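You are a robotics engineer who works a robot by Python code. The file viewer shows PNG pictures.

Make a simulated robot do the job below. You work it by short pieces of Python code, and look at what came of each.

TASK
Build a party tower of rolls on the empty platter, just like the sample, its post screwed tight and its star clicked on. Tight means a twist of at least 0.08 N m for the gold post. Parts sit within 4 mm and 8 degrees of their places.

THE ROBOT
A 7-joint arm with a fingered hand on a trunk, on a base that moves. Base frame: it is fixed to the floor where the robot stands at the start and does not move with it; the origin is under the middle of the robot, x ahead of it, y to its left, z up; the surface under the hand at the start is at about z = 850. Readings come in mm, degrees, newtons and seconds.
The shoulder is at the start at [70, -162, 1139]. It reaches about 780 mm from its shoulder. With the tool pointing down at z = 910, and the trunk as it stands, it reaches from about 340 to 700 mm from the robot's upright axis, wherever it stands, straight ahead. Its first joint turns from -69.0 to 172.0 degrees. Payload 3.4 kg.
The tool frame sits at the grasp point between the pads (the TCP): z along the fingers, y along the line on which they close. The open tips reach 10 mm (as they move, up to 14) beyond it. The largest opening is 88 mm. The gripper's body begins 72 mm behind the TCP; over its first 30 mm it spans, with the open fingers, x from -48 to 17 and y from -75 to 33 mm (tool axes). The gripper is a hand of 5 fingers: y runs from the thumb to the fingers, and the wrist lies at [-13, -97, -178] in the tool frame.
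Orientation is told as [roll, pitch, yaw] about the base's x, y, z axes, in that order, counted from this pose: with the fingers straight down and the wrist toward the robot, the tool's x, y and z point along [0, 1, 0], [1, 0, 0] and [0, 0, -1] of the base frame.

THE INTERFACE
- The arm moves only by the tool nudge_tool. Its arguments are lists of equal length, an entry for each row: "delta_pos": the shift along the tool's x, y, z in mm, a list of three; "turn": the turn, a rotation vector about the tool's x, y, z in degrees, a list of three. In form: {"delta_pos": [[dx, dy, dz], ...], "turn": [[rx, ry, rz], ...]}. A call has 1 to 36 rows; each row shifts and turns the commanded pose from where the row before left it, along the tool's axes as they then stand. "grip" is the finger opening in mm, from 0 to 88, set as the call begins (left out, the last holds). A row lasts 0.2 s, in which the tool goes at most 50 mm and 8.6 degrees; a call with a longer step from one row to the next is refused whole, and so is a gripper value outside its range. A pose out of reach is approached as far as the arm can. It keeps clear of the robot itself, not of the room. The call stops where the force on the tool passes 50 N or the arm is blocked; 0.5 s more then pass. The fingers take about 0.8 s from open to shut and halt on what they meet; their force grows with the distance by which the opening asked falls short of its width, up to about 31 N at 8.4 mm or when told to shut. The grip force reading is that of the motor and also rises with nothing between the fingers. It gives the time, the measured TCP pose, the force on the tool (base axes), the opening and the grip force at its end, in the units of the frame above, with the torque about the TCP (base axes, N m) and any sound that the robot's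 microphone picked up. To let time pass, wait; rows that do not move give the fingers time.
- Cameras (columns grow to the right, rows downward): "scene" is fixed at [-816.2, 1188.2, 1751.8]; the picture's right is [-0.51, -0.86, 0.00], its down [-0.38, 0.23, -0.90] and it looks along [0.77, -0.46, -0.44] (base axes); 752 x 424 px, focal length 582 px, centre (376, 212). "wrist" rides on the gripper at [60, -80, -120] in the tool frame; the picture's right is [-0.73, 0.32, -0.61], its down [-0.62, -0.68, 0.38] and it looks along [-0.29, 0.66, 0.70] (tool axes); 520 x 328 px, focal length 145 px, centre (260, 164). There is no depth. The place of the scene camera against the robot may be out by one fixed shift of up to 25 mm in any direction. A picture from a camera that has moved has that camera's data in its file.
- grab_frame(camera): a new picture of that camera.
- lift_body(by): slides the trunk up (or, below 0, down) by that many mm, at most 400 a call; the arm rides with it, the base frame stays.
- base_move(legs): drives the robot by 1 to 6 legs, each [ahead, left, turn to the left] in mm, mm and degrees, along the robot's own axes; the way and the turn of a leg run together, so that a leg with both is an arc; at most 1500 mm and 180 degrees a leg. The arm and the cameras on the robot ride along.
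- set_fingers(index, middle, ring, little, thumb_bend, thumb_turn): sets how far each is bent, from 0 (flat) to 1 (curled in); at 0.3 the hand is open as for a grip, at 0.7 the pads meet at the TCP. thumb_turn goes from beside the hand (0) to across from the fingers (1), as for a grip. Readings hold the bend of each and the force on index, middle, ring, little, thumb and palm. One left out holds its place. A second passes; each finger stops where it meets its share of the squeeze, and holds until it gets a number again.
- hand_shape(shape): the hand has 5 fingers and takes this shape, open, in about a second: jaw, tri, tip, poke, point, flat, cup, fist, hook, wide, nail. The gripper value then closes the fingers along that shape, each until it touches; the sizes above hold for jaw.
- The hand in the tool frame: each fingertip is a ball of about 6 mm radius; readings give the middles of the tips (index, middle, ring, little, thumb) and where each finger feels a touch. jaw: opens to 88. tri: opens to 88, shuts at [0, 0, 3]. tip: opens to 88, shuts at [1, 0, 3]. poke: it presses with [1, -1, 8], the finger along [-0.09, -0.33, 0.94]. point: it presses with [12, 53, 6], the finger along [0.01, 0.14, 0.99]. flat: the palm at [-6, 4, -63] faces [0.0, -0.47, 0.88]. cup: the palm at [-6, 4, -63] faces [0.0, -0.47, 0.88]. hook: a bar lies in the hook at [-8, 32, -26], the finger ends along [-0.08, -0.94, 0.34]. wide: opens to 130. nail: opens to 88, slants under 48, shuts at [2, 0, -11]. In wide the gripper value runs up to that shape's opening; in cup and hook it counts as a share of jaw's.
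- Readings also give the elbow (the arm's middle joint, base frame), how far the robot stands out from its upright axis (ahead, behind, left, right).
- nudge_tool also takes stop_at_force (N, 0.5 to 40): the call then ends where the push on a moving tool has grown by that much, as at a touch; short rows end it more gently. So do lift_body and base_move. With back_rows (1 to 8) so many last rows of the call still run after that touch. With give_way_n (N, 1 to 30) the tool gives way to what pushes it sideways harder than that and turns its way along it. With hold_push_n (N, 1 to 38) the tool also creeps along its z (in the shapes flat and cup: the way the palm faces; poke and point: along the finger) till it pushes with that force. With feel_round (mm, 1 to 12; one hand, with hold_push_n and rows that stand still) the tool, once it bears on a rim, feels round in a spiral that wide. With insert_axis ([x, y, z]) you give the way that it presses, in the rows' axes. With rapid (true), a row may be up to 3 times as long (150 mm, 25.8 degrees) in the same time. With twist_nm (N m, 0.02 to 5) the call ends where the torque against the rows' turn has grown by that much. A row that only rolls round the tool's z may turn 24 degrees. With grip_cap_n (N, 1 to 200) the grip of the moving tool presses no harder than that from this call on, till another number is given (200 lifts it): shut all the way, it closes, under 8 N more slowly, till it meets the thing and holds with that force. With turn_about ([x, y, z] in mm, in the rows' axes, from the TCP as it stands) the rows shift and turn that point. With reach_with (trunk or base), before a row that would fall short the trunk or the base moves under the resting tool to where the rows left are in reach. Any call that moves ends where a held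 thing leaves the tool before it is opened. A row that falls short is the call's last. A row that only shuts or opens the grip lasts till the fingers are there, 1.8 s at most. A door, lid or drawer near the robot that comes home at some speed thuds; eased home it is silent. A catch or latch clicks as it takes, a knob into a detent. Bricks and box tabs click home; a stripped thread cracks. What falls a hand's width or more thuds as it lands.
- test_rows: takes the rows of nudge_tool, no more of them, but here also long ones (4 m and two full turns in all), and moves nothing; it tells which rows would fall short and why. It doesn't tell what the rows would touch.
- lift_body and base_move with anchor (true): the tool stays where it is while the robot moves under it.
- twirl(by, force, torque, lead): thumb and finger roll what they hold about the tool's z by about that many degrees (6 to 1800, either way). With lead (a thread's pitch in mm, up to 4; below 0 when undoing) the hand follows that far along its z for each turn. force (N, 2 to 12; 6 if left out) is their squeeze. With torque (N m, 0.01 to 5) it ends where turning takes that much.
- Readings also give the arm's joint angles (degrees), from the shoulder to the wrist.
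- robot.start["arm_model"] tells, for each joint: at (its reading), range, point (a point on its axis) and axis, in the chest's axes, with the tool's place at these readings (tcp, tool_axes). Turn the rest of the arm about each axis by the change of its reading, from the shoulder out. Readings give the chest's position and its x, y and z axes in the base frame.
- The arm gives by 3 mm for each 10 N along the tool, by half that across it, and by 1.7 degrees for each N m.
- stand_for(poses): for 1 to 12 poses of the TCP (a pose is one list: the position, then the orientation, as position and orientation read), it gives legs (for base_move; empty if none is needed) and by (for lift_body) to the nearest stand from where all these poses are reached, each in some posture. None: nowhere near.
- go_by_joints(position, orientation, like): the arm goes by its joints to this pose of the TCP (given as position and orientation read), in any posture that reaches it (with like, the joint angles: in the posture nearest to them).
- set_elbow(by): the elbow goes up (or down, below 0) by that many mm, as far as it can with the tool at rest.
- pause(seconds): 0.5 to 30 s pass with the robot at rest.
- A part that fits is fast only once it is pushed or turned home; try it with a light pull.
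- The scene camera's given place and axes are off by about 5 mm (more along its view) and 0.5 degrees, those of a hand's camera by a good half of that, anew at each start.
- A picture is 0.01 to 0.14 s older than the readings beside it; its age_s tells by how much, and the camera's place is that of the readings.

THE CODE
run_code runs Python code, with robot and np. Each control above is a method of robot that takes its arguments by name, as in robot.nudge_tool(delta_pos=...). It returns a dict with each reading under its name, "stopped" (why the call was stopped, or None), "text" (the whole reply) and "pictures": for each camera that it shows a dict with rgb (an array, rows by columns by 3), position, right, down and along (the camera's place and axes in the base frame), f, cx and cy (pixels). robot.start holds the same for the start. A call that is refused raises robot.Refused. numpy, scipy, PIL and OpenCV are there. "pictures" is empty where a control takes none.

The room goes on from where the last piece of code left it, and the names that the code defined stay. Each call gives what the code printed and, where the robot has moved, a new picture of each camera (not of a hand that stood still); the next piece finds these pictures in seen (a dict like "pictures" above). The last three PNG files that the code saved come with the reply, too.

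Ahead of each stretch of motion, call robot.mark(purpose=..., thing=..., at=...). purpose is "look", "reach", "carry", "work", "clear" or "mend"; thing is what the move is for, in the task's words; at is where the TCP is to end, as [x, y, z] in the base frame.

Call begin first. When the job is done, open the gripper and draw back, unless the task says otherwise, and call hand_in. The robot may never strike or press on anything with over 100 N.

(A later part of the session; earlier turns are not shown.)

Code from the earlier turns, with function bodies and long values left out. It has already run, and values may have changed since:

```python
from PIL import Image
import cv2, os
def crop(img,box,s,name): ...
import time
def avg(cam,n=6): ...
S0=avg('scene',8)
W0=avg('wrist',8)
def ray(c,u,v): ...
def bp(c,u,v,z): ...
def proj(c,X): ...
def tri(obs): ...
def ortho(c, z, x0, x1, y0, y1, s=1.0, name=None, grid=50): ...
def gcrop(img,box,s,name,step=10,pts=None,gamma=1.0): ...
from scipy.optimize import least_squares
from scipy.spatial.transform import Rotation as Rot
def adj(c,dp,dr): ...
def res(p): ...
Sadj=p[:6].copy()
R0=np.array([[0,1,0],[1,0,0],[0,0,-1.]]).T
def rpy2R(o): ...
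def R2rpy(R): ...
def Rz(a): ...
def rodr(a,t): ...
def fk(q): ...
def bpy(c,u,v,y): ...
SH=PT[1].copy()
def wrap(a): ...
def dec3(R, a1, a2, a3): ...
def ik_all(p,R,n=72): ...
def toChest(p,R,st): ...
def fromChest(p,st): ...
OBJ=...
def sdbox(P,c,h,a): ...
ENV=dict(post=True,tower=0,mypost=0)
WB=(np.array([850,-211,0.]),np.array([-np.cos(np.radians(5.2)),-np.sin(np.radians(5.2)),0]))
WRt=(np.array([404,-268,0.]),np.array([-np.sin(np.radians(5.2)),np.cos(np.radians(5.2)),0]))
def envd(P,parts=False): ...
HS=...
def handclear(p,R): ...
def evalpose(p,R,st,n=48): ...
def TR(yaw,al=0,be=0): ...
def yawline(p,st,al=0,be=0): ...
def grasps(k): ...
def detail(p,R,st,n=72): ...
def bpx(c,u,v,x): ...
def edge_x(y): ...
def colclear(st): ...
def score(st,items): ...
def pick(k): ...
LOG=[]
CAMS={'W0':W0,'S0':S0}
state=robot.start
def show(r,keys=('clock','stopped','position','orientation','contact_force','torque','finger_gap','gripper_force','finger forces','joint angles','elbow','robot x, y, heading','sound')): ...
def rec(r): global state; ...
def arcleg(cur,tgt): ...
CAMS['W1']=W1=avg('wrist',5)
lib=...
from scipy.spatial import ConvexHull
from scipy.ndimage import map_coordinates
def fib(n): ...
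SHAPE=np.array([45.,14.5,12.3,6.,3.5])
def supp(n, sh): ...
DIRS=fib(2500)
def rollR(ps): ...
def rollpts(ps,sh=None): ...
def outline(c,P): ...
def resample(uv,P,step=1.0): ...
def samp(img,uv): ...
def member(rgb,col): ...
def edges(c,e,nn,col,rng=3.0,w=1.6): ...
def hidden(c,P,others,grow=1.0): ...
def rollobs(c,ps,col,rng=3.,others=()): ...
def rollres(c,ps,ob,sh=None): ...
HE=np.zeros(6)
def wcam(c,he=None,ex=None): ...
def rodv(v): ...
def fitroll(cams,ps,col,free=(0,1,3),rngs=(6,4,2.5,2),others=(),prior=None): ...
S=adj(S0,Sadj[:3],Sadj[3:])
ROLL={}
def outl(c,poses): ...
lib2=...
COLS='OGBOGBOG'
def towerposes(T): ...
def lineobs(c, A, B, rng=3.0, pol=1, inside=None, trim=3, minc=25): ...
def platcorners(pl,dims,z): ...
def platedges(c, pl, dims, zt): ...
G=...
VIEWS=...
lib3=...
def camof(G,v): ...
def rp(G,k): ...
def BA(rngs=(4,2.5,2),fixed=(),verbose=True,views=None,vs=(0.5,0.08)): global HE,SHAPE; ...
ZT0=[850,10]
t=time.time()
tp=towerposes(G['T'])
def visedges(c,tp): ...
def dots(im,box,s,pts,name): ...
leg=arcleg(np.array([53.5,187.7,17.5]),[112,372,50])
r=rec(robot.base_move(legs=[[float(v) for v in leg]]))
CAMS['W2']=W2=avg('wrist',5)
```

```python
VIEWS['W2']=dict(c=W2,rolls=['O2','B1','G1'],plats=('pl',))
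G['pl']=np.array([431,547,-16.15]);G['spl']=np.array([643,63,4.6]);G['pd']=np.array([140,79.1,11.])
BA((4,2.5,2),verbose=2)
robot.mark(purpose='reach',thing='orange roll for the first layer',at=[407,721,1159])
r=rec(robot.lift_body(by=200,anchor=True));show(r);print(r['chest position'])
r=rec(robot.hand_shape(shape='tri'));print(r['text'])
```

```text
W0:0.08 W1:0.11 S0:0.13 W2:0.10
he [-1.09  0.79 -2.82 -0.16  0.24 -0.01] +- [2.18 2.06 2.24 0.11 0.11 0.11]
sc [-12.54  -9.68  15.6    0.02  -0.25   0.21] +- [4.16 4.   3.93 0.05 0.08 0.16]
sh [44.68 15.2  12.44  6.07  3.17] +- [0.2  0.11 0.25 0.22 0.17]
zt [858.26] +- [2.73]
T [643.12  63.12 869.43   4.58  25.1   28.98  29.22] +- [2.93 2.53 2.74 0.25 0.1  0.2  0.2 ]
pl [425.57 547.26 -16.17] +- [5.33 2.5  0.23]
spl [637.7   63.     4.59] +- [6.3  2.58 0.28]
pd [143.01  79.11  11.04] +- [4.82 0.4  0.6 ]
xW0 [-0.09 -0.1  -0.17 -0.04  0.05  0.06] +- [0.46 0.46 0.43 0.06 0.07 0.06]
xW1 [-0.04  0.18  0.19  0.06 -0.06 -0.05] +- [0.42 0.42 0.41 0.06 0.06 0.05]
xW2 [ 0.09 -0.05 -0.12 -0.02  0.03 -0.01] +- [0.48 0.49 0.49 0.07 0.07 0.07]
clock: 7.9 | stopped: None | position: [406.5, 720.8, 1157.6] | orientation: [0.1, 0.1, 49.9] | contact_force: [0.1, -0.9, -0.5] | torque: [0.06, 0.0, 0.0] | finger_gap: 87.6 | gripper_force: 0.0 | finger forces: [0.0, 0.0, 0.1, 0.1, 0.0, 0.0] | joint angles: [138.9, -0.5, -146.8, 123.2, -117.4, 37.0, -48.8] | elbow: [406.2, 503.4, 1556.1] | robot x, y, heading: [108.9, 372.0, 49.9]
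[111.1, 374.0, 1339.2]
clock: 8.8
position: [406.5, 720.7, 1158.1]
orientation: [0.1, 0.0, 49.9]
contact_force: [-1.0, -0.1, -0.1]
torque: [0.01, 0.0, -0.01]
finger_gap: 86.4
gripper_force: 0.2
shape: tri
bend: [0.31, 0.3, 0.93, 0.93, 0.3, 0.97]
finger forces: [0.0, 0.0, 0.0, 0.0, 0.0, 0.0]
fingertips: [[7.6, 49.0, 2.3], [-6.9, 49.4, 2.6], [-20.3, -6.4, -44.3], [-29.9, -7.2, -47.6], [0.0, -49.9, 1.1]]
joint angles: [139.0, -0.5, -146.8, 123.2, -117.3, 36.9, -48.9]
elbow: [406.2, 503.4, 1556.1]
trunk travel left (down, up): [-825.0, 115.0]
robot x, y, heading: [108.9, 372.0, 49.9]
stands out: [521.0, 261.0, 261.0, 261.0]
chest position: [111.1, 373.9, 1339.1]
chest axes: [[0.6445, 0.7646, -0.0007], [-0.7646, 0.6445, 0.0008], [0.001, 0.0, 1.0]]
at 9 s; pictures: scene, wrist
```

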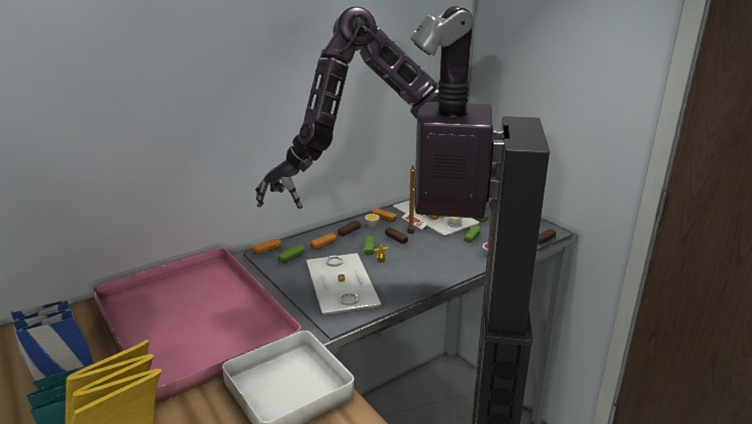

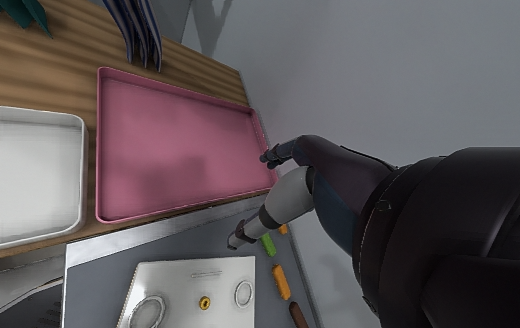

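```python
lib4=r'''
from scipy.interpolate import CubicSpline
def meas(): return np.array(state['position'],float),rpy2R(state['orientation'])
def stand():
    cp=state['chest position'];ax=state['chest axes'];return (cp[0],cp[1],np.degrees(np.arctan2(ax[0][1],ax[0][0])),cp[2]-1138.3)
FT='fingertips at the last pose, as now bent (base frame)'
def probe(d):
    r=robot.test_rows(delta_pos=[[float(v) for v in d]],turn=[[0,0,0]]);return np.array(r[FT]) if FT in r else r['text']
def R2yab(R,near):
    e=Rot.from_matrix(R).as_matrix()
    # R = Rz(yaw) R0 Rxy(al,be) with Rxy = Ry(be) Rx(al)
    M=R0.T@R  # = Rz(-yaw) Ry(be) Rx(al)
    al,be,g=Rot.from_matrix(M).as_euler('xyz',degrees=True)
    return np.array([near+wrap(-g-near),al,be])
def mkpath(way,vmax=44,wmax=8.0,blend=45,ease=(0.45,0.8),endease=(0.8,0.5,0.25)):
    # way: list of [x,y,z,yaw,al,be]; corners are rounded; returns the poses after each row
    W=np.array(way,float);pts=[W[0]]
    for i in range(1,len(W)-1):
        a,b,c=W[i-1],W[i],W[i+1];la=np.linalg.norm((b-a)[:3])+1e-6;lc=np.linalg.norm((c-b)[:3])+1e-6
        bl=blend[i-1] if hasattr(blend,'__len__') else blend
        p0=b+(a-b)*min(.5,bl/la);p1=b+(c-b)*min(.5,bl/lc)
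        for t in np.linspace(0,1,15): pts.append((1-t)**2*p0+2*t*(1-t)*b+t*t*p1)
    pts.append(W[-1]);pts=np.array(pts);d=np.diff(pts,axis=0)
    s=np.r_[0,np.cumsum(np.maximum(np.linalg.norm(d[:,:3],axis=1)/vmax,np.linalg.norm(d[:,3:],axis=1)/wmax)+1e-9)]
    n=1
    while True:
        v=np.ones(n)
        for i,e in enumerate(ease[:n]): v[i]=min(v[i],e)
        for i,e in enumerate(endease[::-1][:n]): v[n-1-i]=min(v[n-1-i],e)
        if v.sum()>=s[-1]: break
        n+=1
    t=np.cumsum(v)/v.sum()*s[-1]
    return np.stack([np.interp(t,s,pts[:,k]) for k in range(6)],1)
def rows(path,p,R):
    dp=[];tr=[]
    for w in path:
        Rn=TR(*w[3:]);dp.append([round(float(v),3) for v in R.T@(w[:3]-p)]);tr.append([round(float(v),4) for v in Rot.from_matrix(R.T@Rn).as_rotvec(degrees=True)]);p,R=w[:3],Rn
    return dp,tr
YAW=[50.]
def cur():
    p,R=meas();return np.r_[p,R2yab(R,YAW[0])]
def plan(way,start=None,**kw):
    c=cur() if start is None else start
    return mkpath([c]+[list(w)+[0]*(6-len(w)) for w in way],**kw)
def check(path,test=True,every=1,quiet=False):
    st=stand();q=np.array(state['joint angles']);worst={};out=[]
    for i,w in enumerate(path):
        R=TR(*w[3:]);P=HS[:,:3]@R.T+w[:3];d=envd(P,True)
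        for k,v in d.items():
            x=(v-HS[:,3]);j=x.argmin()
            if x[j]<worst.get(k,(1e9,))[0]: worst[k]=(round(x[j]),i,int(j))
        pc,Rc=toChest(w[:3],R,st);r=ik_all(pc,Rc,120)
        if r is None or len(r[0])==0: out.append('X');continue
        qs,e,m,wr=r;j=np.argmin(((qs-q)**2).sum(1)-40*np.minimum(m,6));jump=np.abs(qs[j]-q).max();q=qs[j]
        t=np.linspace(0,1,7)[:,None];A=np.r_[SH+(e[j]-SH)*(.4+.6*t),e[j]+(wr-e[j])*t[:-1]];c=envd(fromChest(A,st)).min()-45
        if c<worst.get('arm',(1e9,))[0]: worst['arm']=(round(c),i)
        out.append('%d'%m[j]+('!' if jump>25 else ''))
    if not quiet: print(len(path),'rows; margins',' '.join(out),'| end q',q.round(0),'\n clear',{k:v for k,v in worst.items() if v[0]<70})
    if test:
        p,R=meas();dp,tr=rows(path,p,R)
        if len(dp)>36: dp,tr=rows(path[np.linspace(0,len(path)-1,36).round().astype(int)],p,R)
        tx=robot.test_rows(delta_pos=dp,turn=tr)['text'];ok=tx.startswith('every row')
        if not ok or not quiet: print(' ',tx.split('\nfingertips')[0])
        return ok
def run(path,start=None,**kw):
    p,R=meas() if start is None else start
    dp,tr=rows(path,p,R);r=None
    for i in range(0,len(dp),36):
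        r=rec(robot.nudge_tool(delta_pos=dp[i:i+36],turn=tr[i:i+36],**kw))
        YAW[0]=path[min(i+35,len(path)-1)][3]
        if r['stopped']: break
    return r
def snap(name,n=3):
    c=avg('wrist',n);c['F']=c['rgb'].astype(np.float32);c['tcp']=meas();c['tips']=state.get('fingertips');CAMS[name]=c;return c
def mark(p,t,at): robot.mark(purpose=p,thing=t,at=[float(round(v,1)) for v in at[:3]])
'''
open('lib4.py','w').write(lib4);exec(lib4)
print(cur());p,R=meas()
for d in([0,0,0],[0,0,200],[0,200,100],[-300,0,0]):
    print(d,(np.array(state['fingertips'])+d)[[0,4]]@R.T+p,probe(d)[[0,4]])
c=camof(G,'W1');ortho(c,869,250,600,420,700,3,'a.png',grid=20);c=camof(G,'W2');ortho(c,869,250,600,420,700,3,'b.png',grid=20);
ortho(c,858,600,850,350,750,3,'c.png',grid=20);
```

```text
[ 406.5  720.7 1158.1   49.9    0.     0.1]
[0, 0, 0] [[ 432.24559348  763.07906645 1155.813268  ]
 [ 374.35676233  682.53165872 1157.00000168]] [[ 433.  762. 1158.]
 [ 374.  682. 1159.]]
[0, 0, 200] [[431.97858567 763.3039079  955.81357262]
 [374.08975453 682.75650017 957.00030629]] [[433. 763. 958.]
 [374. 682. 959.]]
[0, 200, 100] [[ 560.93681553  916.17576736 1055.81342031]
 [ 503.04798438  835.62835963 1057.00015398]] [[ 562.  915. 1058.]
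 [ 503.  835. 1059.]]
[-300, 0, 0] [[ 661.72166424  569.84227184 1155.28966949]
 [ 603.8328331   489.29486411 1156.47640317]] [[ 662.  569. 1157.]
 [ 604.  489. 1158.]]
at 9 s; pictures: scene, wrist, a.png, b.png, c.png
```

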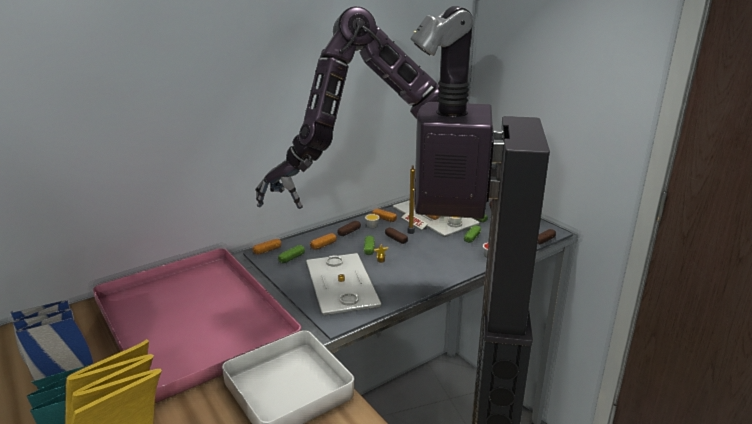

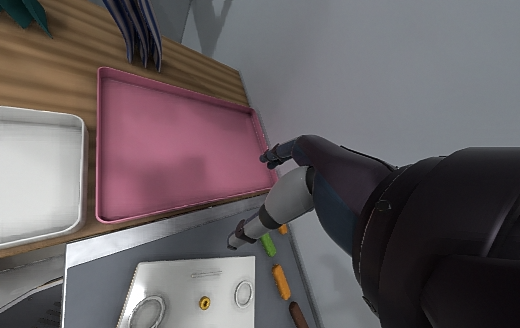

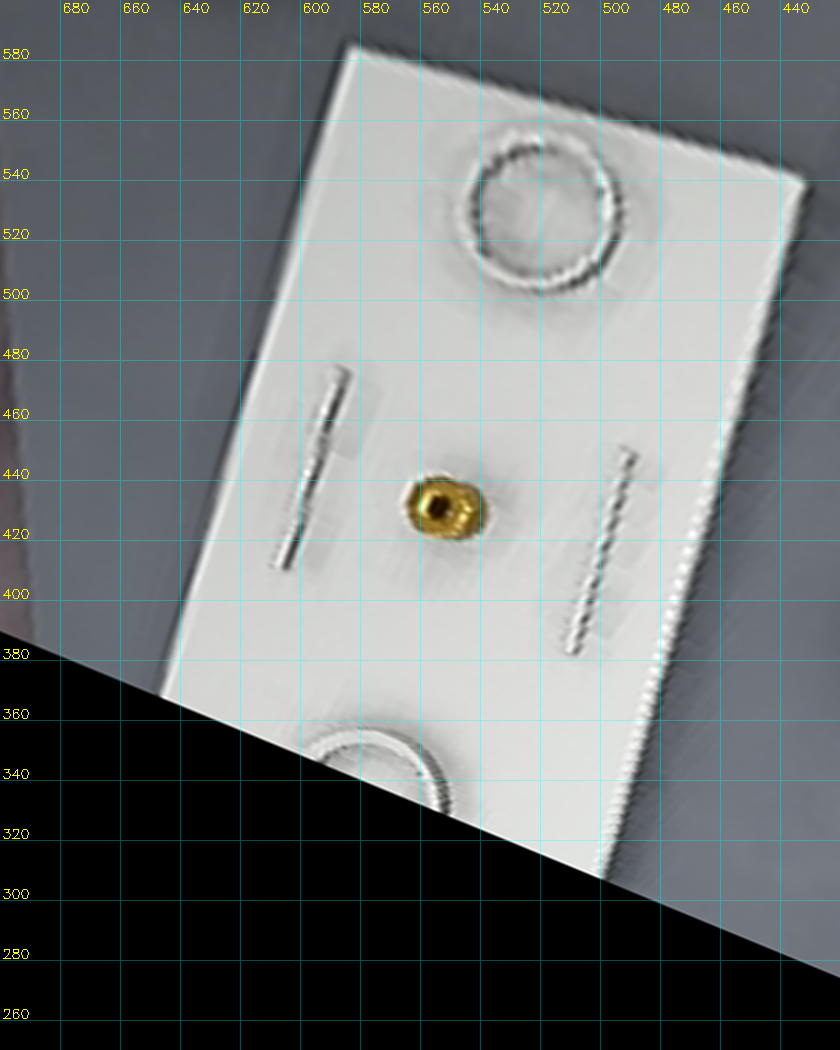

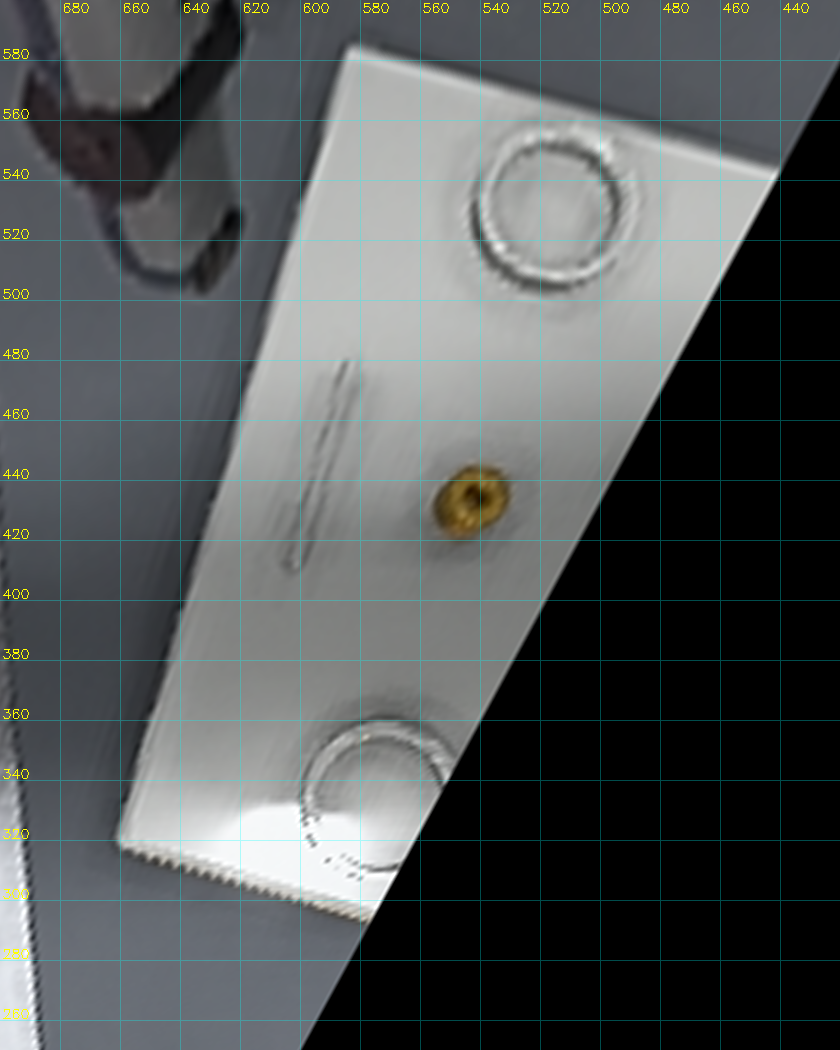

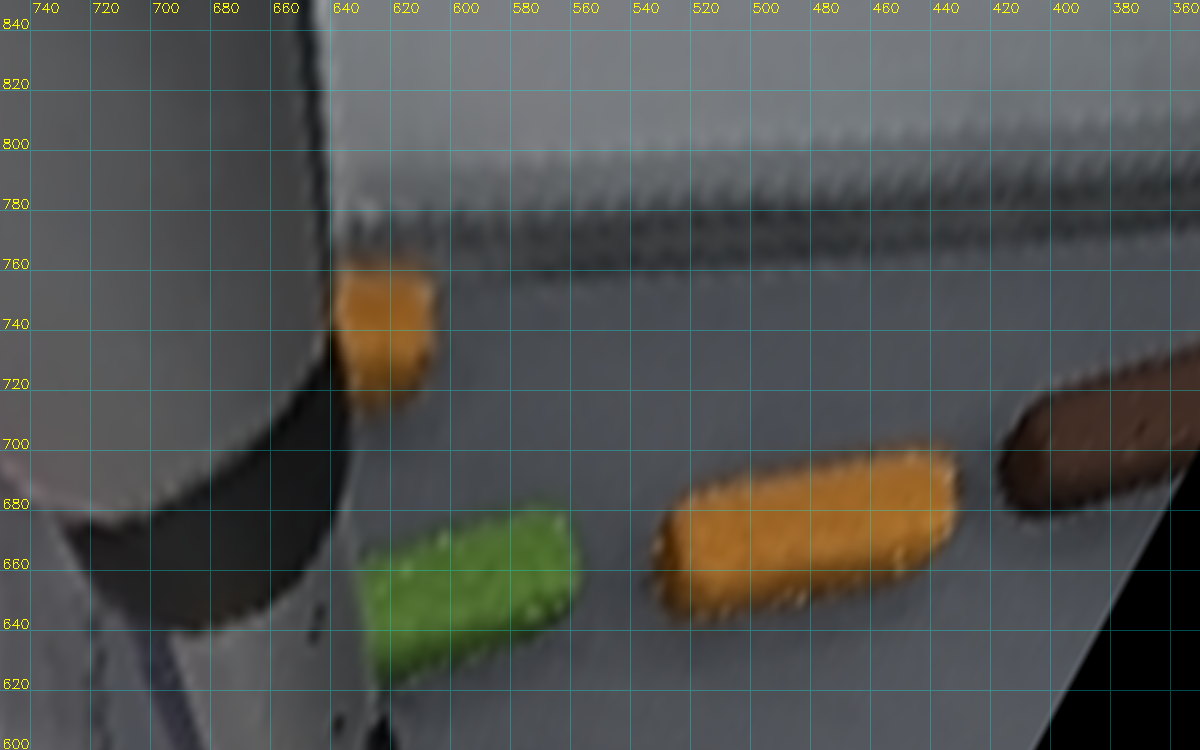

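```python
PC=np.array([430.5,547.4]);PA=-16.17
G['pl']=np.array([430.5,547.3,-16.17]);G['spl']=np.array([643,63,4.6]);G['pd']=np.array([138,79.1,11.])
def envd(P,parts=False):
    d=dict(back=(P-WB[0])@WB[1],right=(P-WRt[0])@WRt[1],
      sample=sdbox(P,np.array([643,63,964.]),np.array([46,46,107.]),4.6),sstar=sdbox(P,np.array([643,63,1000.]),np.array([22,13,150.]),4.6))
    if ENV['post']: d['post']=sdbox(P,np.array([586,205,977.]),np.array([8,8,121.]),0)
    if ENV['tower']: h=(ENV['tower']-858)/2;d['tower']=sdbox(P,np.array([*PC,858+h]),np.array([46,46,h]),PA)
    if ENV['mypost']: h=(ENV['mypost']-858)/2;d['mypost']=sdbox(P,np.array([*PC,858+h]),np.array([9,9,h]),PA)
    if ENV.get('star',True): d['star']=sdbox(P,np.array([478,386,888.]),np.array([20,20,30.]),0)
    return d if parts else np.min(list(d.values()),0)
x,y,a=G['rO2']
path=plan([[x,y,965,a-90],[x,y,915,a-90]])
if check(path):
    mark('reach','orange roll',path[-1]);r=run(path,grip=54);show(r);print(r['fingertips'],path[-1])
    c=snap('W3');gcrop(c['rgb'],(140,110,340,310),5,'a.png',20,outl(wcam(c),[rp(G,k) for k in OBJ]))
```

```text
13 rows; margins 2 3 3 3 5 5 6 5 6 6 6 6 5 | end q [  82.   59. -135.  102. -158.   55.  -54.] 
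 clear {}
  every row is in reach
clock: 12.5 | stopped: None | position: [659.6, 489.7, 917.0] | orientation: [0.0, 0.0, 11.7] | contact_force: [0.4, -0.6, -0.2] | torque: [0.0, 0.0, 0.01] | finger_gap: 52.0 | gripper_force: 0.0 | finger forces: [0.0, 0.0, 0.0, 0.1, 0.0, 0.0] | joint angles: [73.6, 62.2, -122.3, 102.9, -158.7, 57.6, -60.9] | elbow: [577.4, 269.9, 1279.1] | robot x, y, heading: [108.9, 372.0, 49.9]
[[7.4, 32.5, 3.0], [-7.2, 32.2, 2.6], [-21.1, -6.4, -45.4], [-30.2, -7.0, -52.4], [0.2, -33.5, 2.4]] [660.86528088 489.40840953 915.          11.46439795   0.           0.        ]
at 12 s; pictures: scene, wrist, a.png
```

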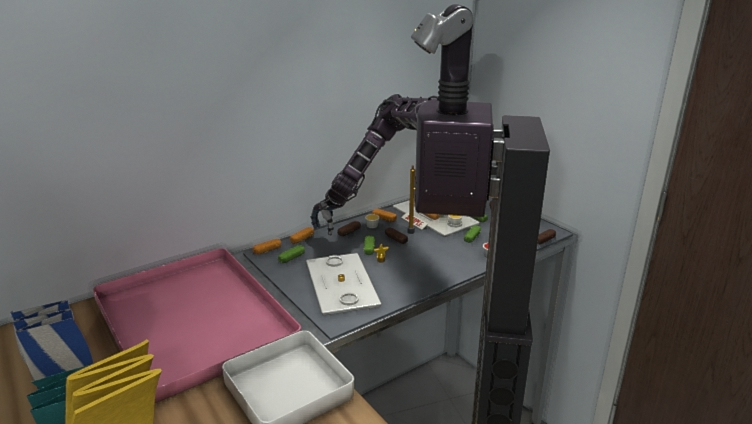

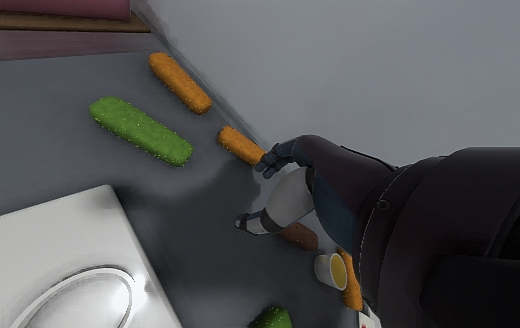

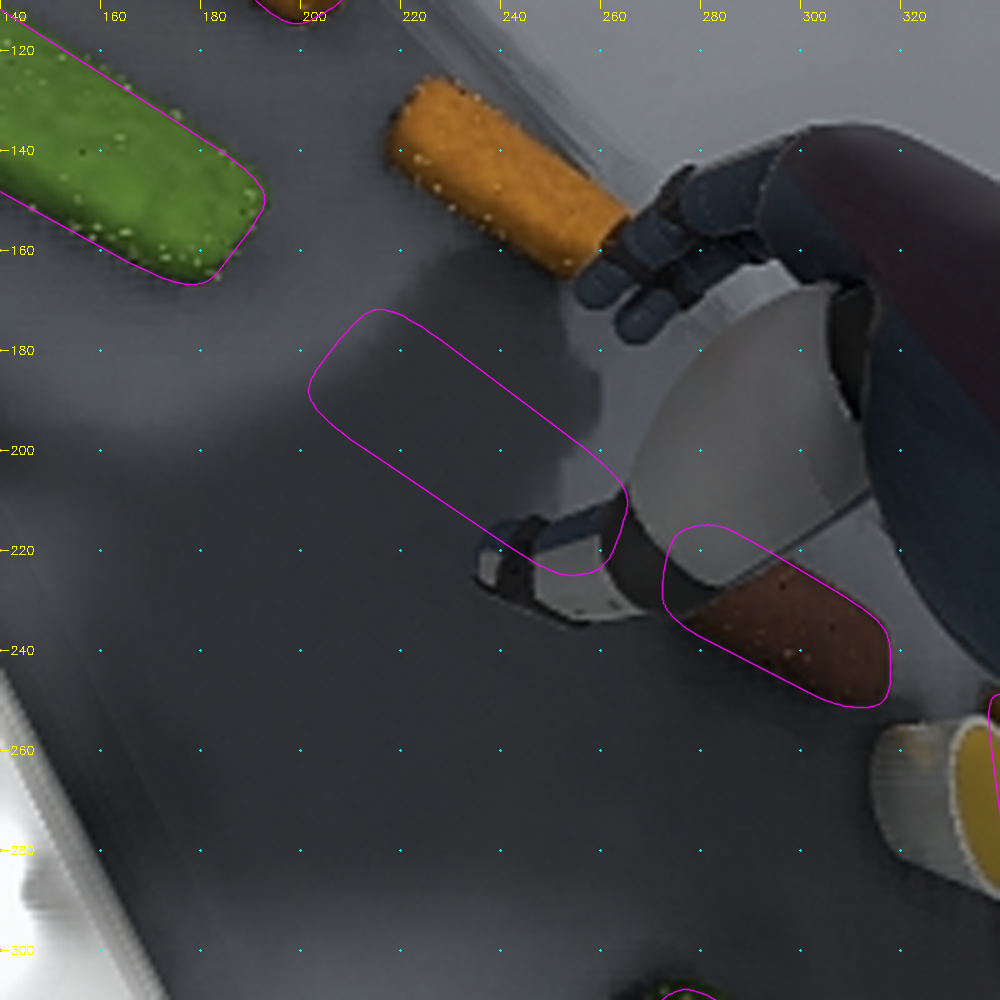

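```python
print(r['text']);print(path.round(1))
W3=CAMS['W3'];c=wcam(W3)
X=bp(c,243,146,870.5);print(X)
ps,q=fitroll([c],[X[0],X[1],870.7,100],'O');print(ps.round(1),q)
S1=avg('scene',5);S1['F']=S1['rgb'].astype(np.float32);cs=adj(S1,G['sc'][:3],G['sc'][3:])
print(fitroll([cs],ps,'O'))
gcrop(S1['rgb'],(240,150,420,290),7,'a.png',0,outl(cs,[rp(G,k) for k in OBJ]));
ortho(c,858,560,850,350,750,3,'b.png',grid=20);
gcrop(W3['rgb'],(60,20,320,220),5,'c.png',0,outl(c,[rp(G,k) for k in OBJ]+[ps]));
```

```text
clock: 12.5
position: [659.6, 489.7, 917.0]
orientation: [0.0, 0.0, 11.7]
contact_force: [0.4, -0.6, -0.2]
torque: [0.0, 0.0, 0.01]
finger_gap: 52.0
gripper_force: 0.0
shape: tri
bend: [0.46, 0.46, 0.95, 0.97, 0.48, 0.99]
finger forces: [0.0, 0.0, 0.0, 0.1, 0.0, 0.0]
fingertips: [[7.4, 32.5, 3.0], [-7.2, 32.2, 2.6], [-21.1, -6.4, -45.4], [-30.2, -7.0, -52.4], [0.2, -33.5, 2.4]]
joint angles: [73.6, 62.2, -122.3, 102.9, -158.7, 57.6, -60.9]
elbow: [577.4, 269.9, 1279.1]
joints allow a turn about the tool's z of: [130.0, -80.0]
trunk travel left (down, up): [-825.0, 115.0]
robot x, y, heading: [108.9, 372.0, 49.9]
stands out: [491.0, 261.0, 261.0, 499.0]
chest position: [111.6, 372.7, 1341.5]
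chest axes: [[0.6445, 0.7646, -0.0005], [-0.7646, 0.6445, 0.0021], [0.0019, -0.001, 1.0]]
[[ 418.3  710.  1149.2   48.1    0.     0.1]
 [ 439.2  690.9 1133.3   45.     0.     0.1]
 [ 465.4  667.1 1113.4   41.     0.     0.1]
 [ 491.6  643.3 1093.5   37.     0.     0.1]
 [ 517.8  619.5 1073.6   33.1    0.     0.1]
 [ 544.   595.7 1053.7   29.1    0.     0. ]
 [ 570.2  571.9 1033.9   25.2    0.     0. ]
 [ 596.4  548.1 1014.    21.2    0.     0. ]
 [ 622.5  524.3  994.1   17.3    0.     0. ]
 [ 647.8  501.3  972.2   13.4    0.     0. ]
 [ 660.5  489.8  945.4   11.5    0.     0. ]
 [ 660.9  489.4  925.1   11.5    0.     0. ]
 [ 660.9  489.4  915.    11.5    0.     0. ]]
[735.45729601 536.12400165 870.5       ]
[734.7 530.5 870.7 109.8] (0.12, [0.8])
(array([733.95833858, 530.63177529, 870.7       , 111.07619691]), (0.19, [1.0]))
at 12 s; pictures: a.png, b.png, c.png
```

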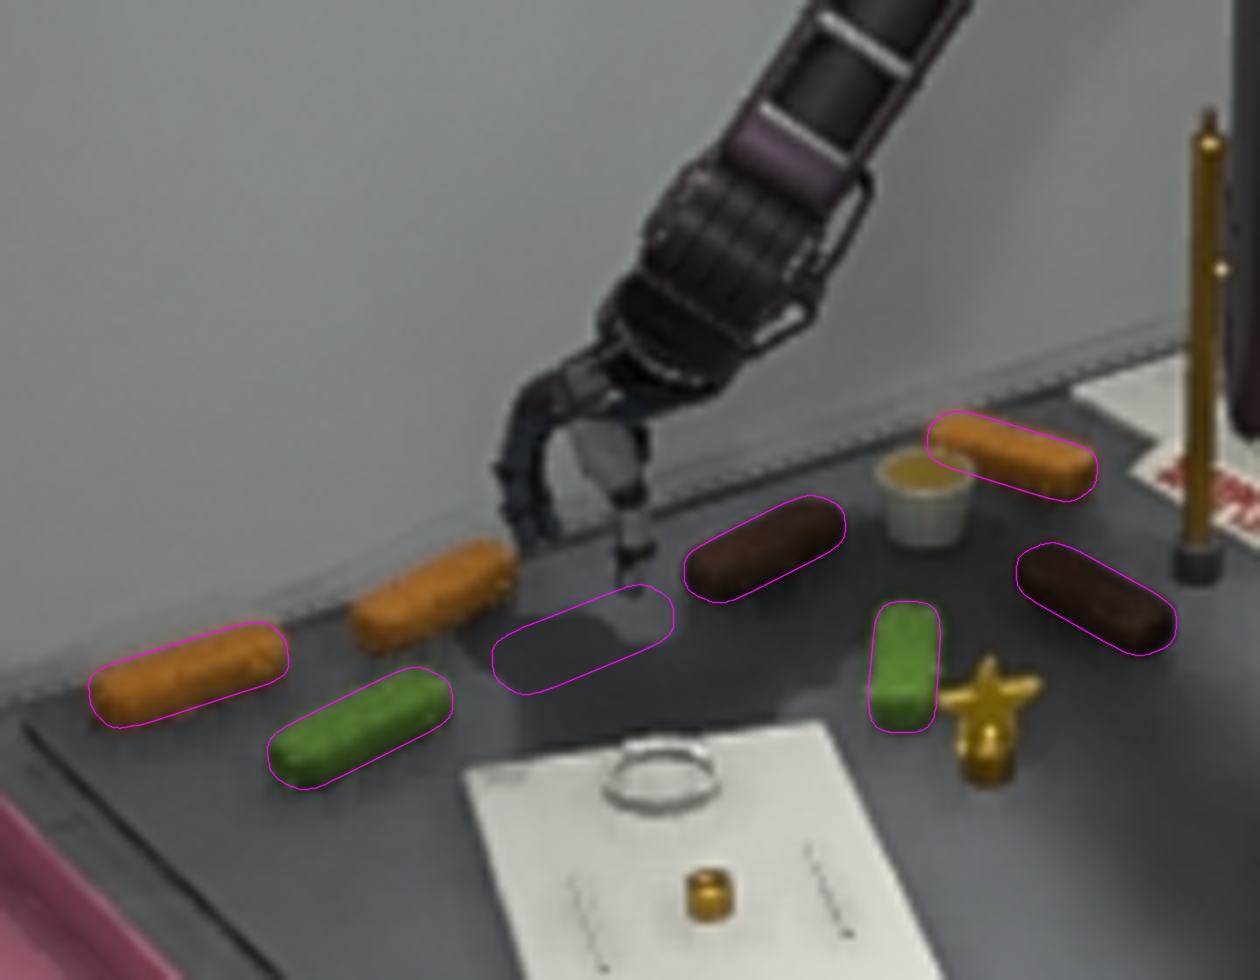

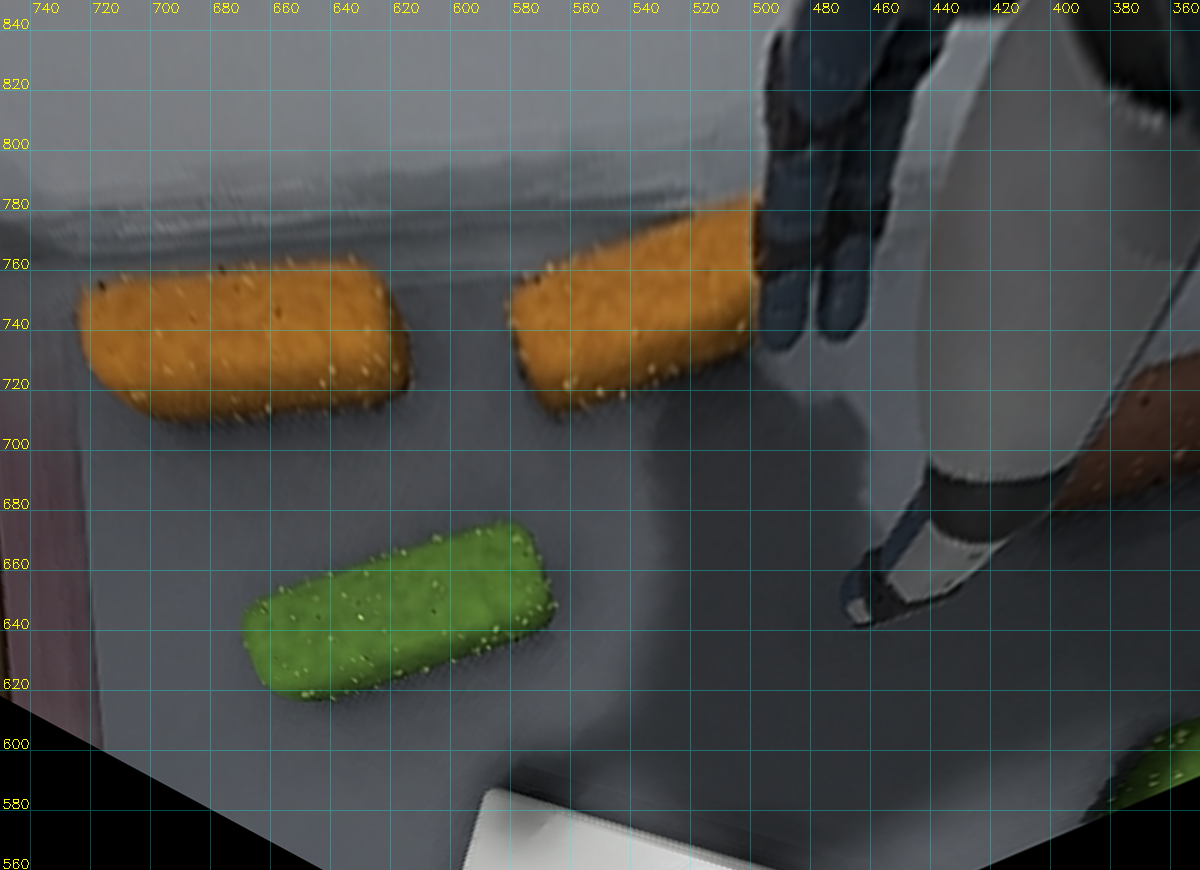

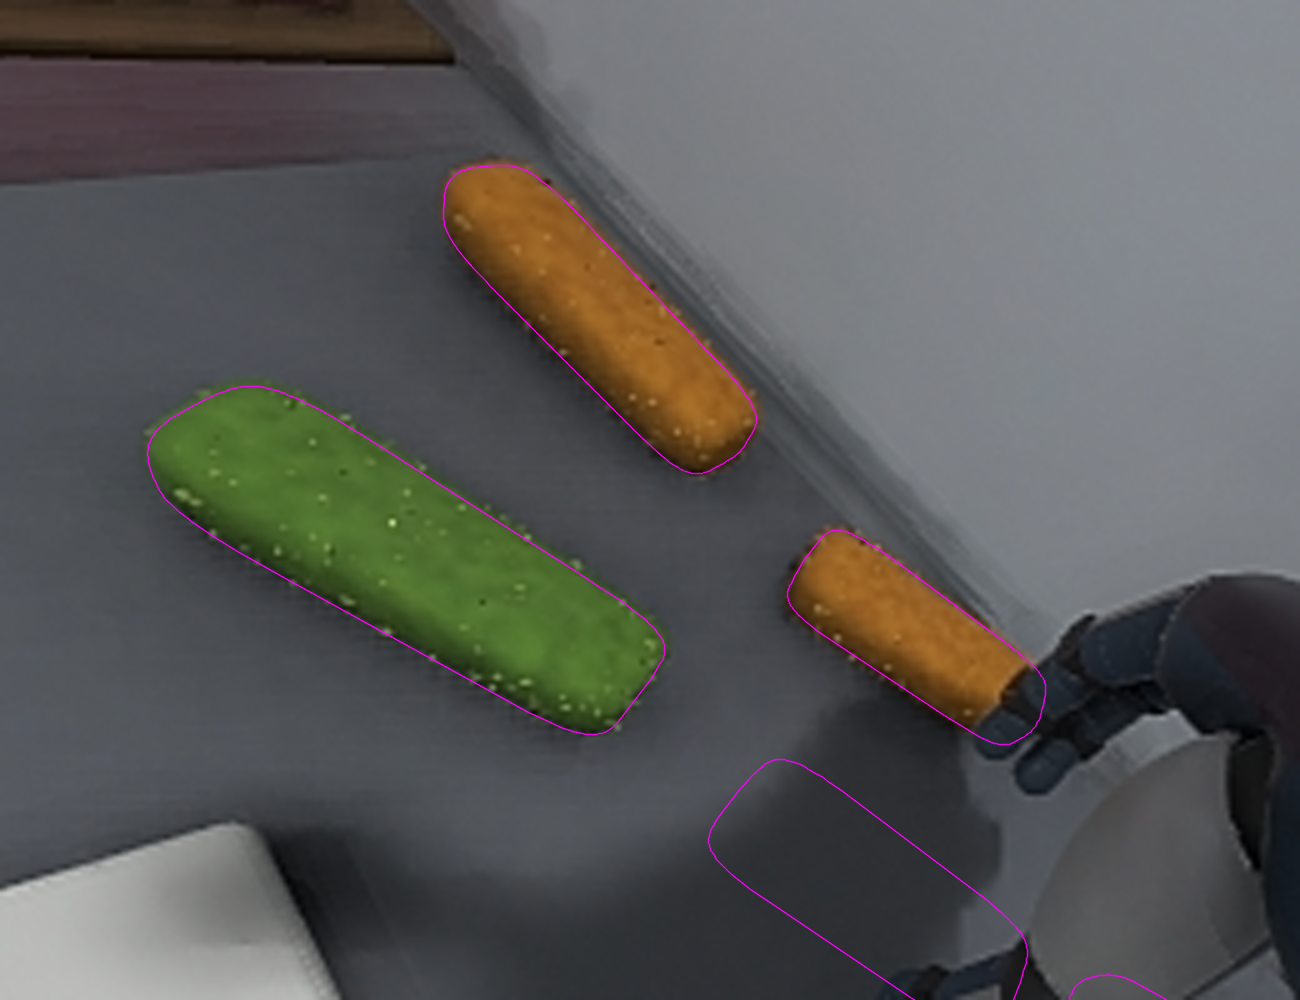

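```python
G['rOb']=ps[[0,1,3]].copy()
VIEWS['W3']=dict(c=W3,rolls=['O1','G1','Ob'],plats=('pl',))
VIEWS['S1']=dict(c=S1,rolls=['O1','G1','Ob','B1','G2'],plats=('pl',))
lib3=lib3.replace("prior('pd',[143,81,6],[5,5,2])","prior('pd',[138,79.5,10],[0.7,2,2])");exec(lib3)
BA((3,2,2),verbose=2)
for k in('O1','G1','Ob'): print(k,G['r'+k].round(1))
x,y,a=G['rOb']
path=plan([[x,y,915,a-90]],vmax=25)
if check(path):
    mark('reach','orange roll',path[-1]);r=run(path,grip=48);show(r);print(r['fingertips'],path[-1])
    c=snap('W4');gcrop(c['rgb'],(140,110,340,310),5,'a.png',20,outl(wcam(c),[rp(G,k) for k in('O1','G1','Ob')]))
    print(fitroll([wcam(c)],rp(G,'Ob'),'O'))
```

```text
W0:0.08 W1:0.11 S0:0.13 W2:0.09 W3:0.06 S1:0.13
he [-0.71  0.96 -3.11 -0.17  0.31 -0.01] +- [1.92 1.74 1.99 0.1  0.08 0.09]
sc [-12.95  -7.74  12.99  -0.04  -0.35   0.15] +- [3.29 2.89 3.52 0.05 0.08 0.12]
sh [44.76 15.3  12.51  6.01  3.12] +- [0.15 0.1  0.22 0.19 0.15]
zt [858.65] +- [2.47]
T [643.45  62.44 870.15   4.57  25.08  28.97  29.25] +- [1.87 1.84 2.51 0.23 0.07 0.19 0.18]
pl [431.49 545.73 -16.19] +- [1.81 1.58 0.15]
spl [644.8   62.67   4.5 ] +- [3.2  1.88 0.27]
pd [138.    79.48  10.49] +- [0.7  0.27 0.48]
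xW0 [ 0.01 -0.25 -0.29 -0.04  0.06  0.09] +- [0.45 0.44 0.42 0.06 0.06 0.05]
xW1 [ 0.08 -0.09  0.16  0.06 -0.07 -0.04] +- [0.4  0.39 0.37 0.05 0.06 0.05]
xW2 [ 0.07 -0.05 -0.09 -0.01  0.02 -0.03] +- [0.47 0.48 0.49 0.07 0.07 0.07]
xW3 [-0.19  0.42  0.1  -0.01  0.02 -0.02] +- [0.46 0.41 0.45 0.07 0.07 0.07]
O1 [722.8 655.1  95.1]
G1 [638.9 608.4 107.8]
Ob [734.3 529.6 110.5]
6 rows; margins 6 7 10 12 14 15 | end q [  75.   55. -122.   80. -148.   38.  -78.] 
 clear {'back': (8, 5, 10)}
  every row is in reach
clock: 14.7 | stopped: None | position: [735.2, 528.3, 913.5] | orientation: [-0.2, 0.1, 20.4] | contact_force: [0.6, -0.5, 0.1] | torque: [-0.02, 0.01, -0.01] | finger_gap: 47.4 | gripper_force: 0.2 | finger forces: [0.0, 0.0, 0.0, 0.0, 0.1, 0.0] | joint angles: [75.5, 56.0, -121.2, 81.3, -147.7, 38.8, -79.9] | elbow: [580.9, 308.2, 1273.3] | robot x, y, heading: [108.9, 372.0, 49.9]
[[7.1, 29.7, 3.4], [-7.0, 29.9, 3.4], [-21.1, -6.1, -47.4], [-30.2, -7.0, -52.4], [0.0, -31.2, 1.6]] [734.32398437 529.63015983 915.          20.54590409   0.           0.        ]
(array([732.97742091, 529.46076533, 871.16256553, 110.58621568]), (0.1, [0.76]))
at 15 s; pictures: scene, wrist, a.png
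```

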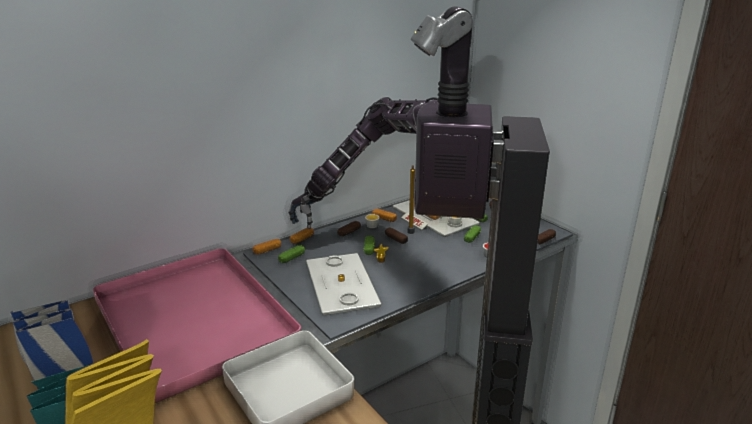

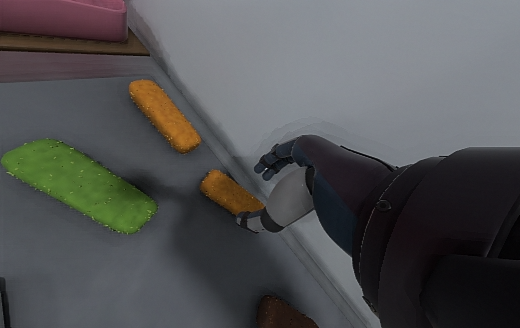

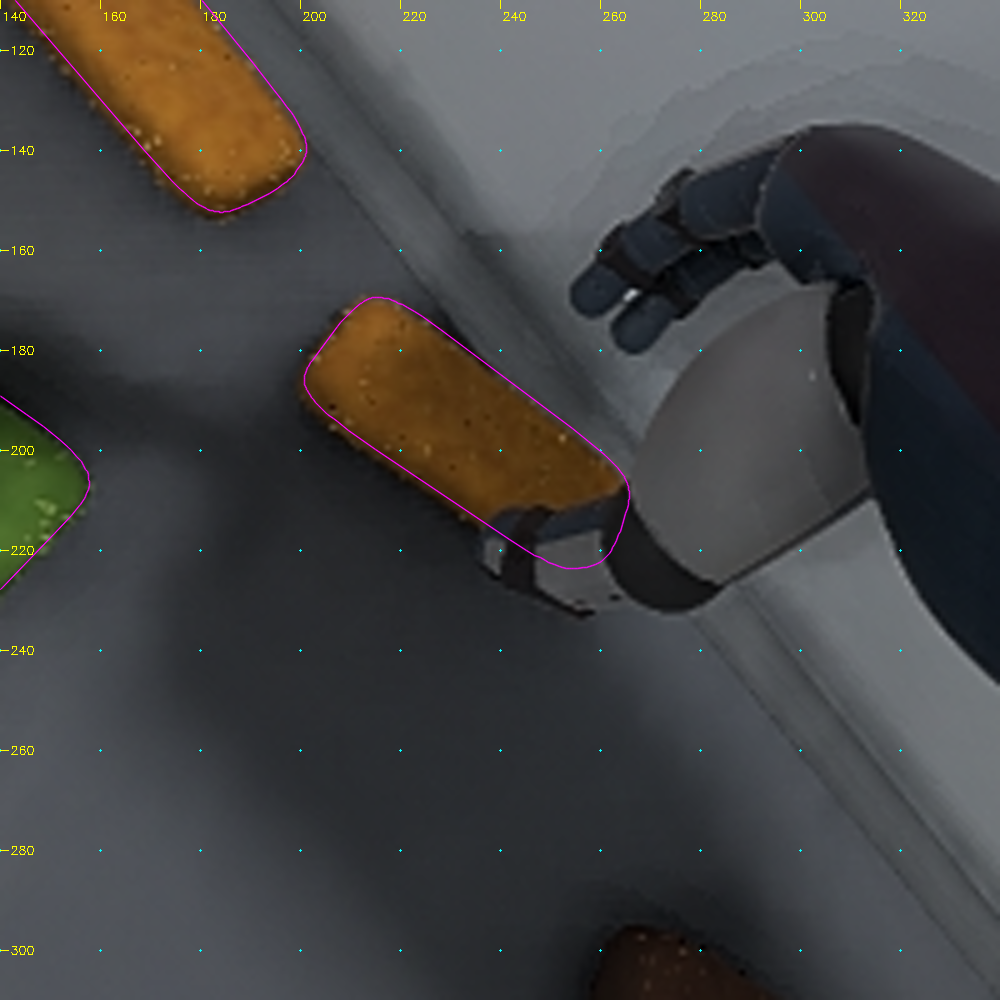

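```python
def tipsoverlay(c,he=None,box=(220,140,310,260),s=7):
    p,R=c['tcp'];cc=wcam(c,he);T=np.array(c['tips'])[[0,1,4]]@R.T+p
    return gcrop(c['rgb'],box,s,None,10,[outline(cc,t+6*DIRS)[0] for t in T],gamma=0.6)
W4=CAMS['W4'];W2['tcp']=(np.array([406.8,720.8,1158.7]),rpy2R([0.1,0.1,49.9]));W2['tips']=LOG[1]['fingertips']
Image.fromarray(np.concatenate([tipsoverlay(W2),tipsoverlay(W4)],1)).save('a.png')
Image.fromarray(np.concatenate([tipsoverlay(W2,np.zeros(6)),tipsoverlay(W4,np.zeros(6))],1)).save('b.png')
for n in('W2','W3','W4'):
    c=CAMS[n];p,R=c['tcp'];print((c['position']-p)@R,np.array(c['along'])@R,np.array(c['right'])@R)
```

```text
[  59.43949436  -77.6706052  -120.26106435] [-0.28934672  0.65761379  0.69554936] [-0.72656284  0.32221574 -0.60683231]
[  60.28965852  -78.09665214 -120.4       ] [-0.29182664  0.65666492  0.6955    ] [-0.72671125  0.32059322 -0.6076    ]
[  60.35554243  -79.28462344 -120.27321807] [-0.29083697  0.65552776  0.69697641] [-0.72536424  0.32391701 -0.60743798]
at 15 s; pictures: a.png, b.png
```

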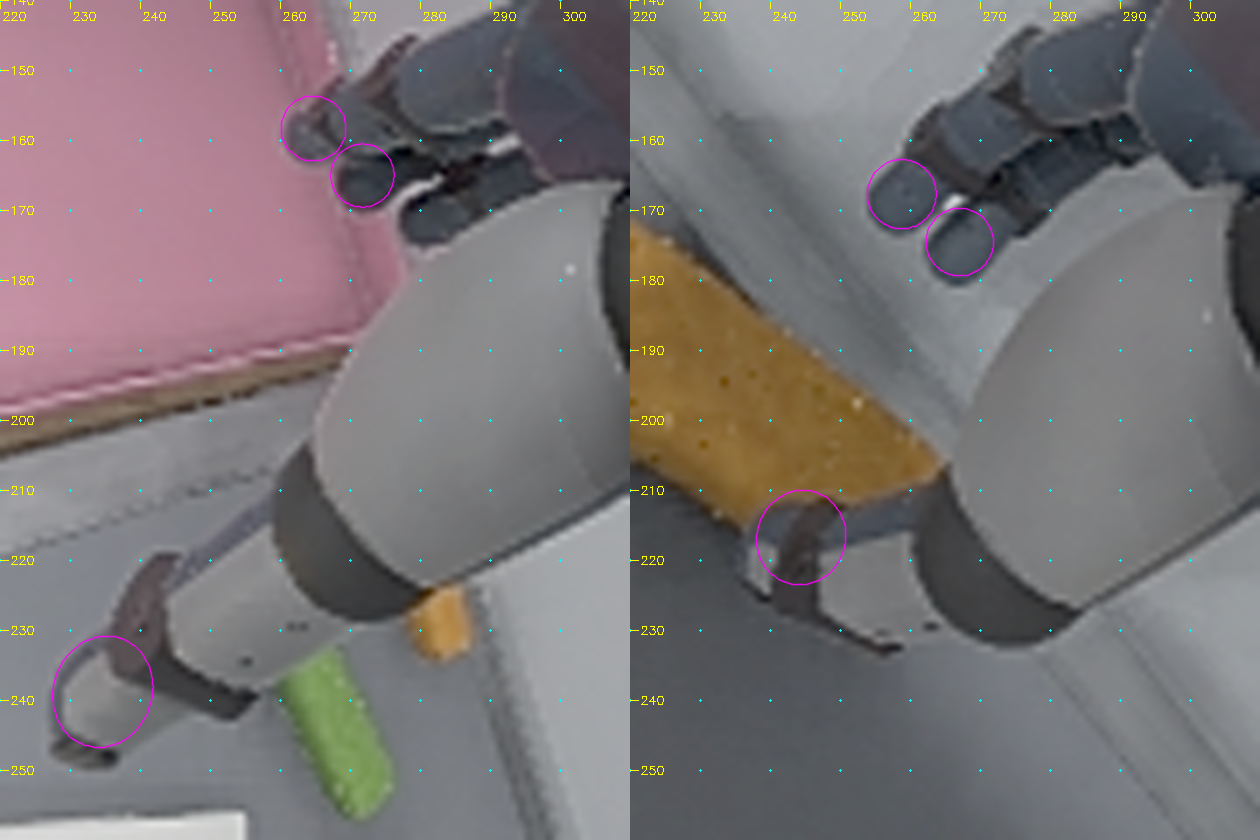

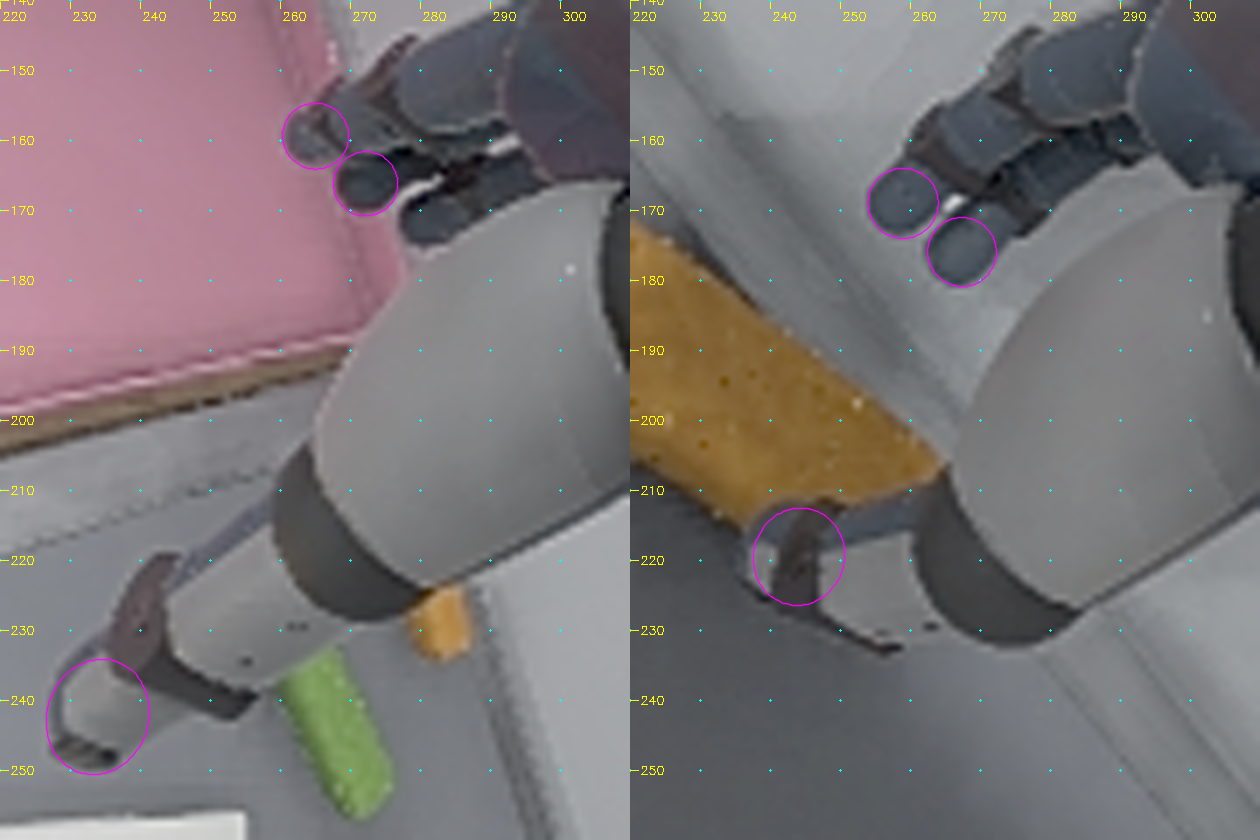

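```python
g=robot.grab_frame(camera='wrist');print({k:v for k,v in g.items() if k!='pictures'})
for c in (r['pictures'].get('wrist'),g['pictures']['wrist'],seen['wrist']):
    if c is not None: print(c['position'],c['along'],c['right'],c['age_s'])
p,R=meas();print(p+R@[60,-80,-120])
print(probe([0,0,0]),np.array(state['fingertips'])@R.T+p)
for l in LOG:
    q=np.array(l['joint angles']);pp,RR,_,_=fk(q);A=np.array(l['chest axes']).T
    print(np.round(A@pp+l['chest position']-l['position'],1),R2rpy(A@RR).round(2),l['orientation'])
```

```text
{'stopped': None, 'text': 'taken', 'taken': ''}
[ 639.9  557.7 1033.7] [ 0.7155 -0.0468 -0.6971] [ 0.5567 -0.5646  0.6094] 0.037
[ 639.9  557.7 1033.7] [ 0.7155 -0.0468 -0.6971] [ 0.5567 -0.5646  0.6094] 0.037
[ 639.35331037  557.11633927 1033.42927365]
[[761. 545. 912.]
 [766. 532. 912.]
 [737. 506. 962.]
 [739. 498. 967.]
 [707. 517. 913.]] [[760.56092071 545.29402822 910.02340605]
 [765.66329326 532.14817693 910.0722751 ]
 [736.85740033 506.58114551 960.98393816]
 [739.18798165 497.75763679 966.01723576]
 [705.95617589 517.41836054 911.95446643]]
[-1.2  0.3 -0.6] [-0.06  0.06 17.52] [0.1, 0.1, 17.5]
[-0.8 -0.3 -0.4] [-0.04  0.05 49.92] [0.1, 0.1, 49.9]
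[0.4 0.3 1.4] [ 0.03 -0.01 49.82] [0.1, 0.1, 49.9]
[0.3 0.3 1.3] [ 0.06 -0.   49.86] [0.1, 0.0, 49.9]
[-1.2  0.   0.2] [-0.02  0.   11.64] [0.0, 0.0, 11.7]
[-2.2 -0.3 -0.7] [-0.23  0.17 20.43] [-0.2, 0.1, 20.4]
at 15 s; pictures: scene, wrist
```

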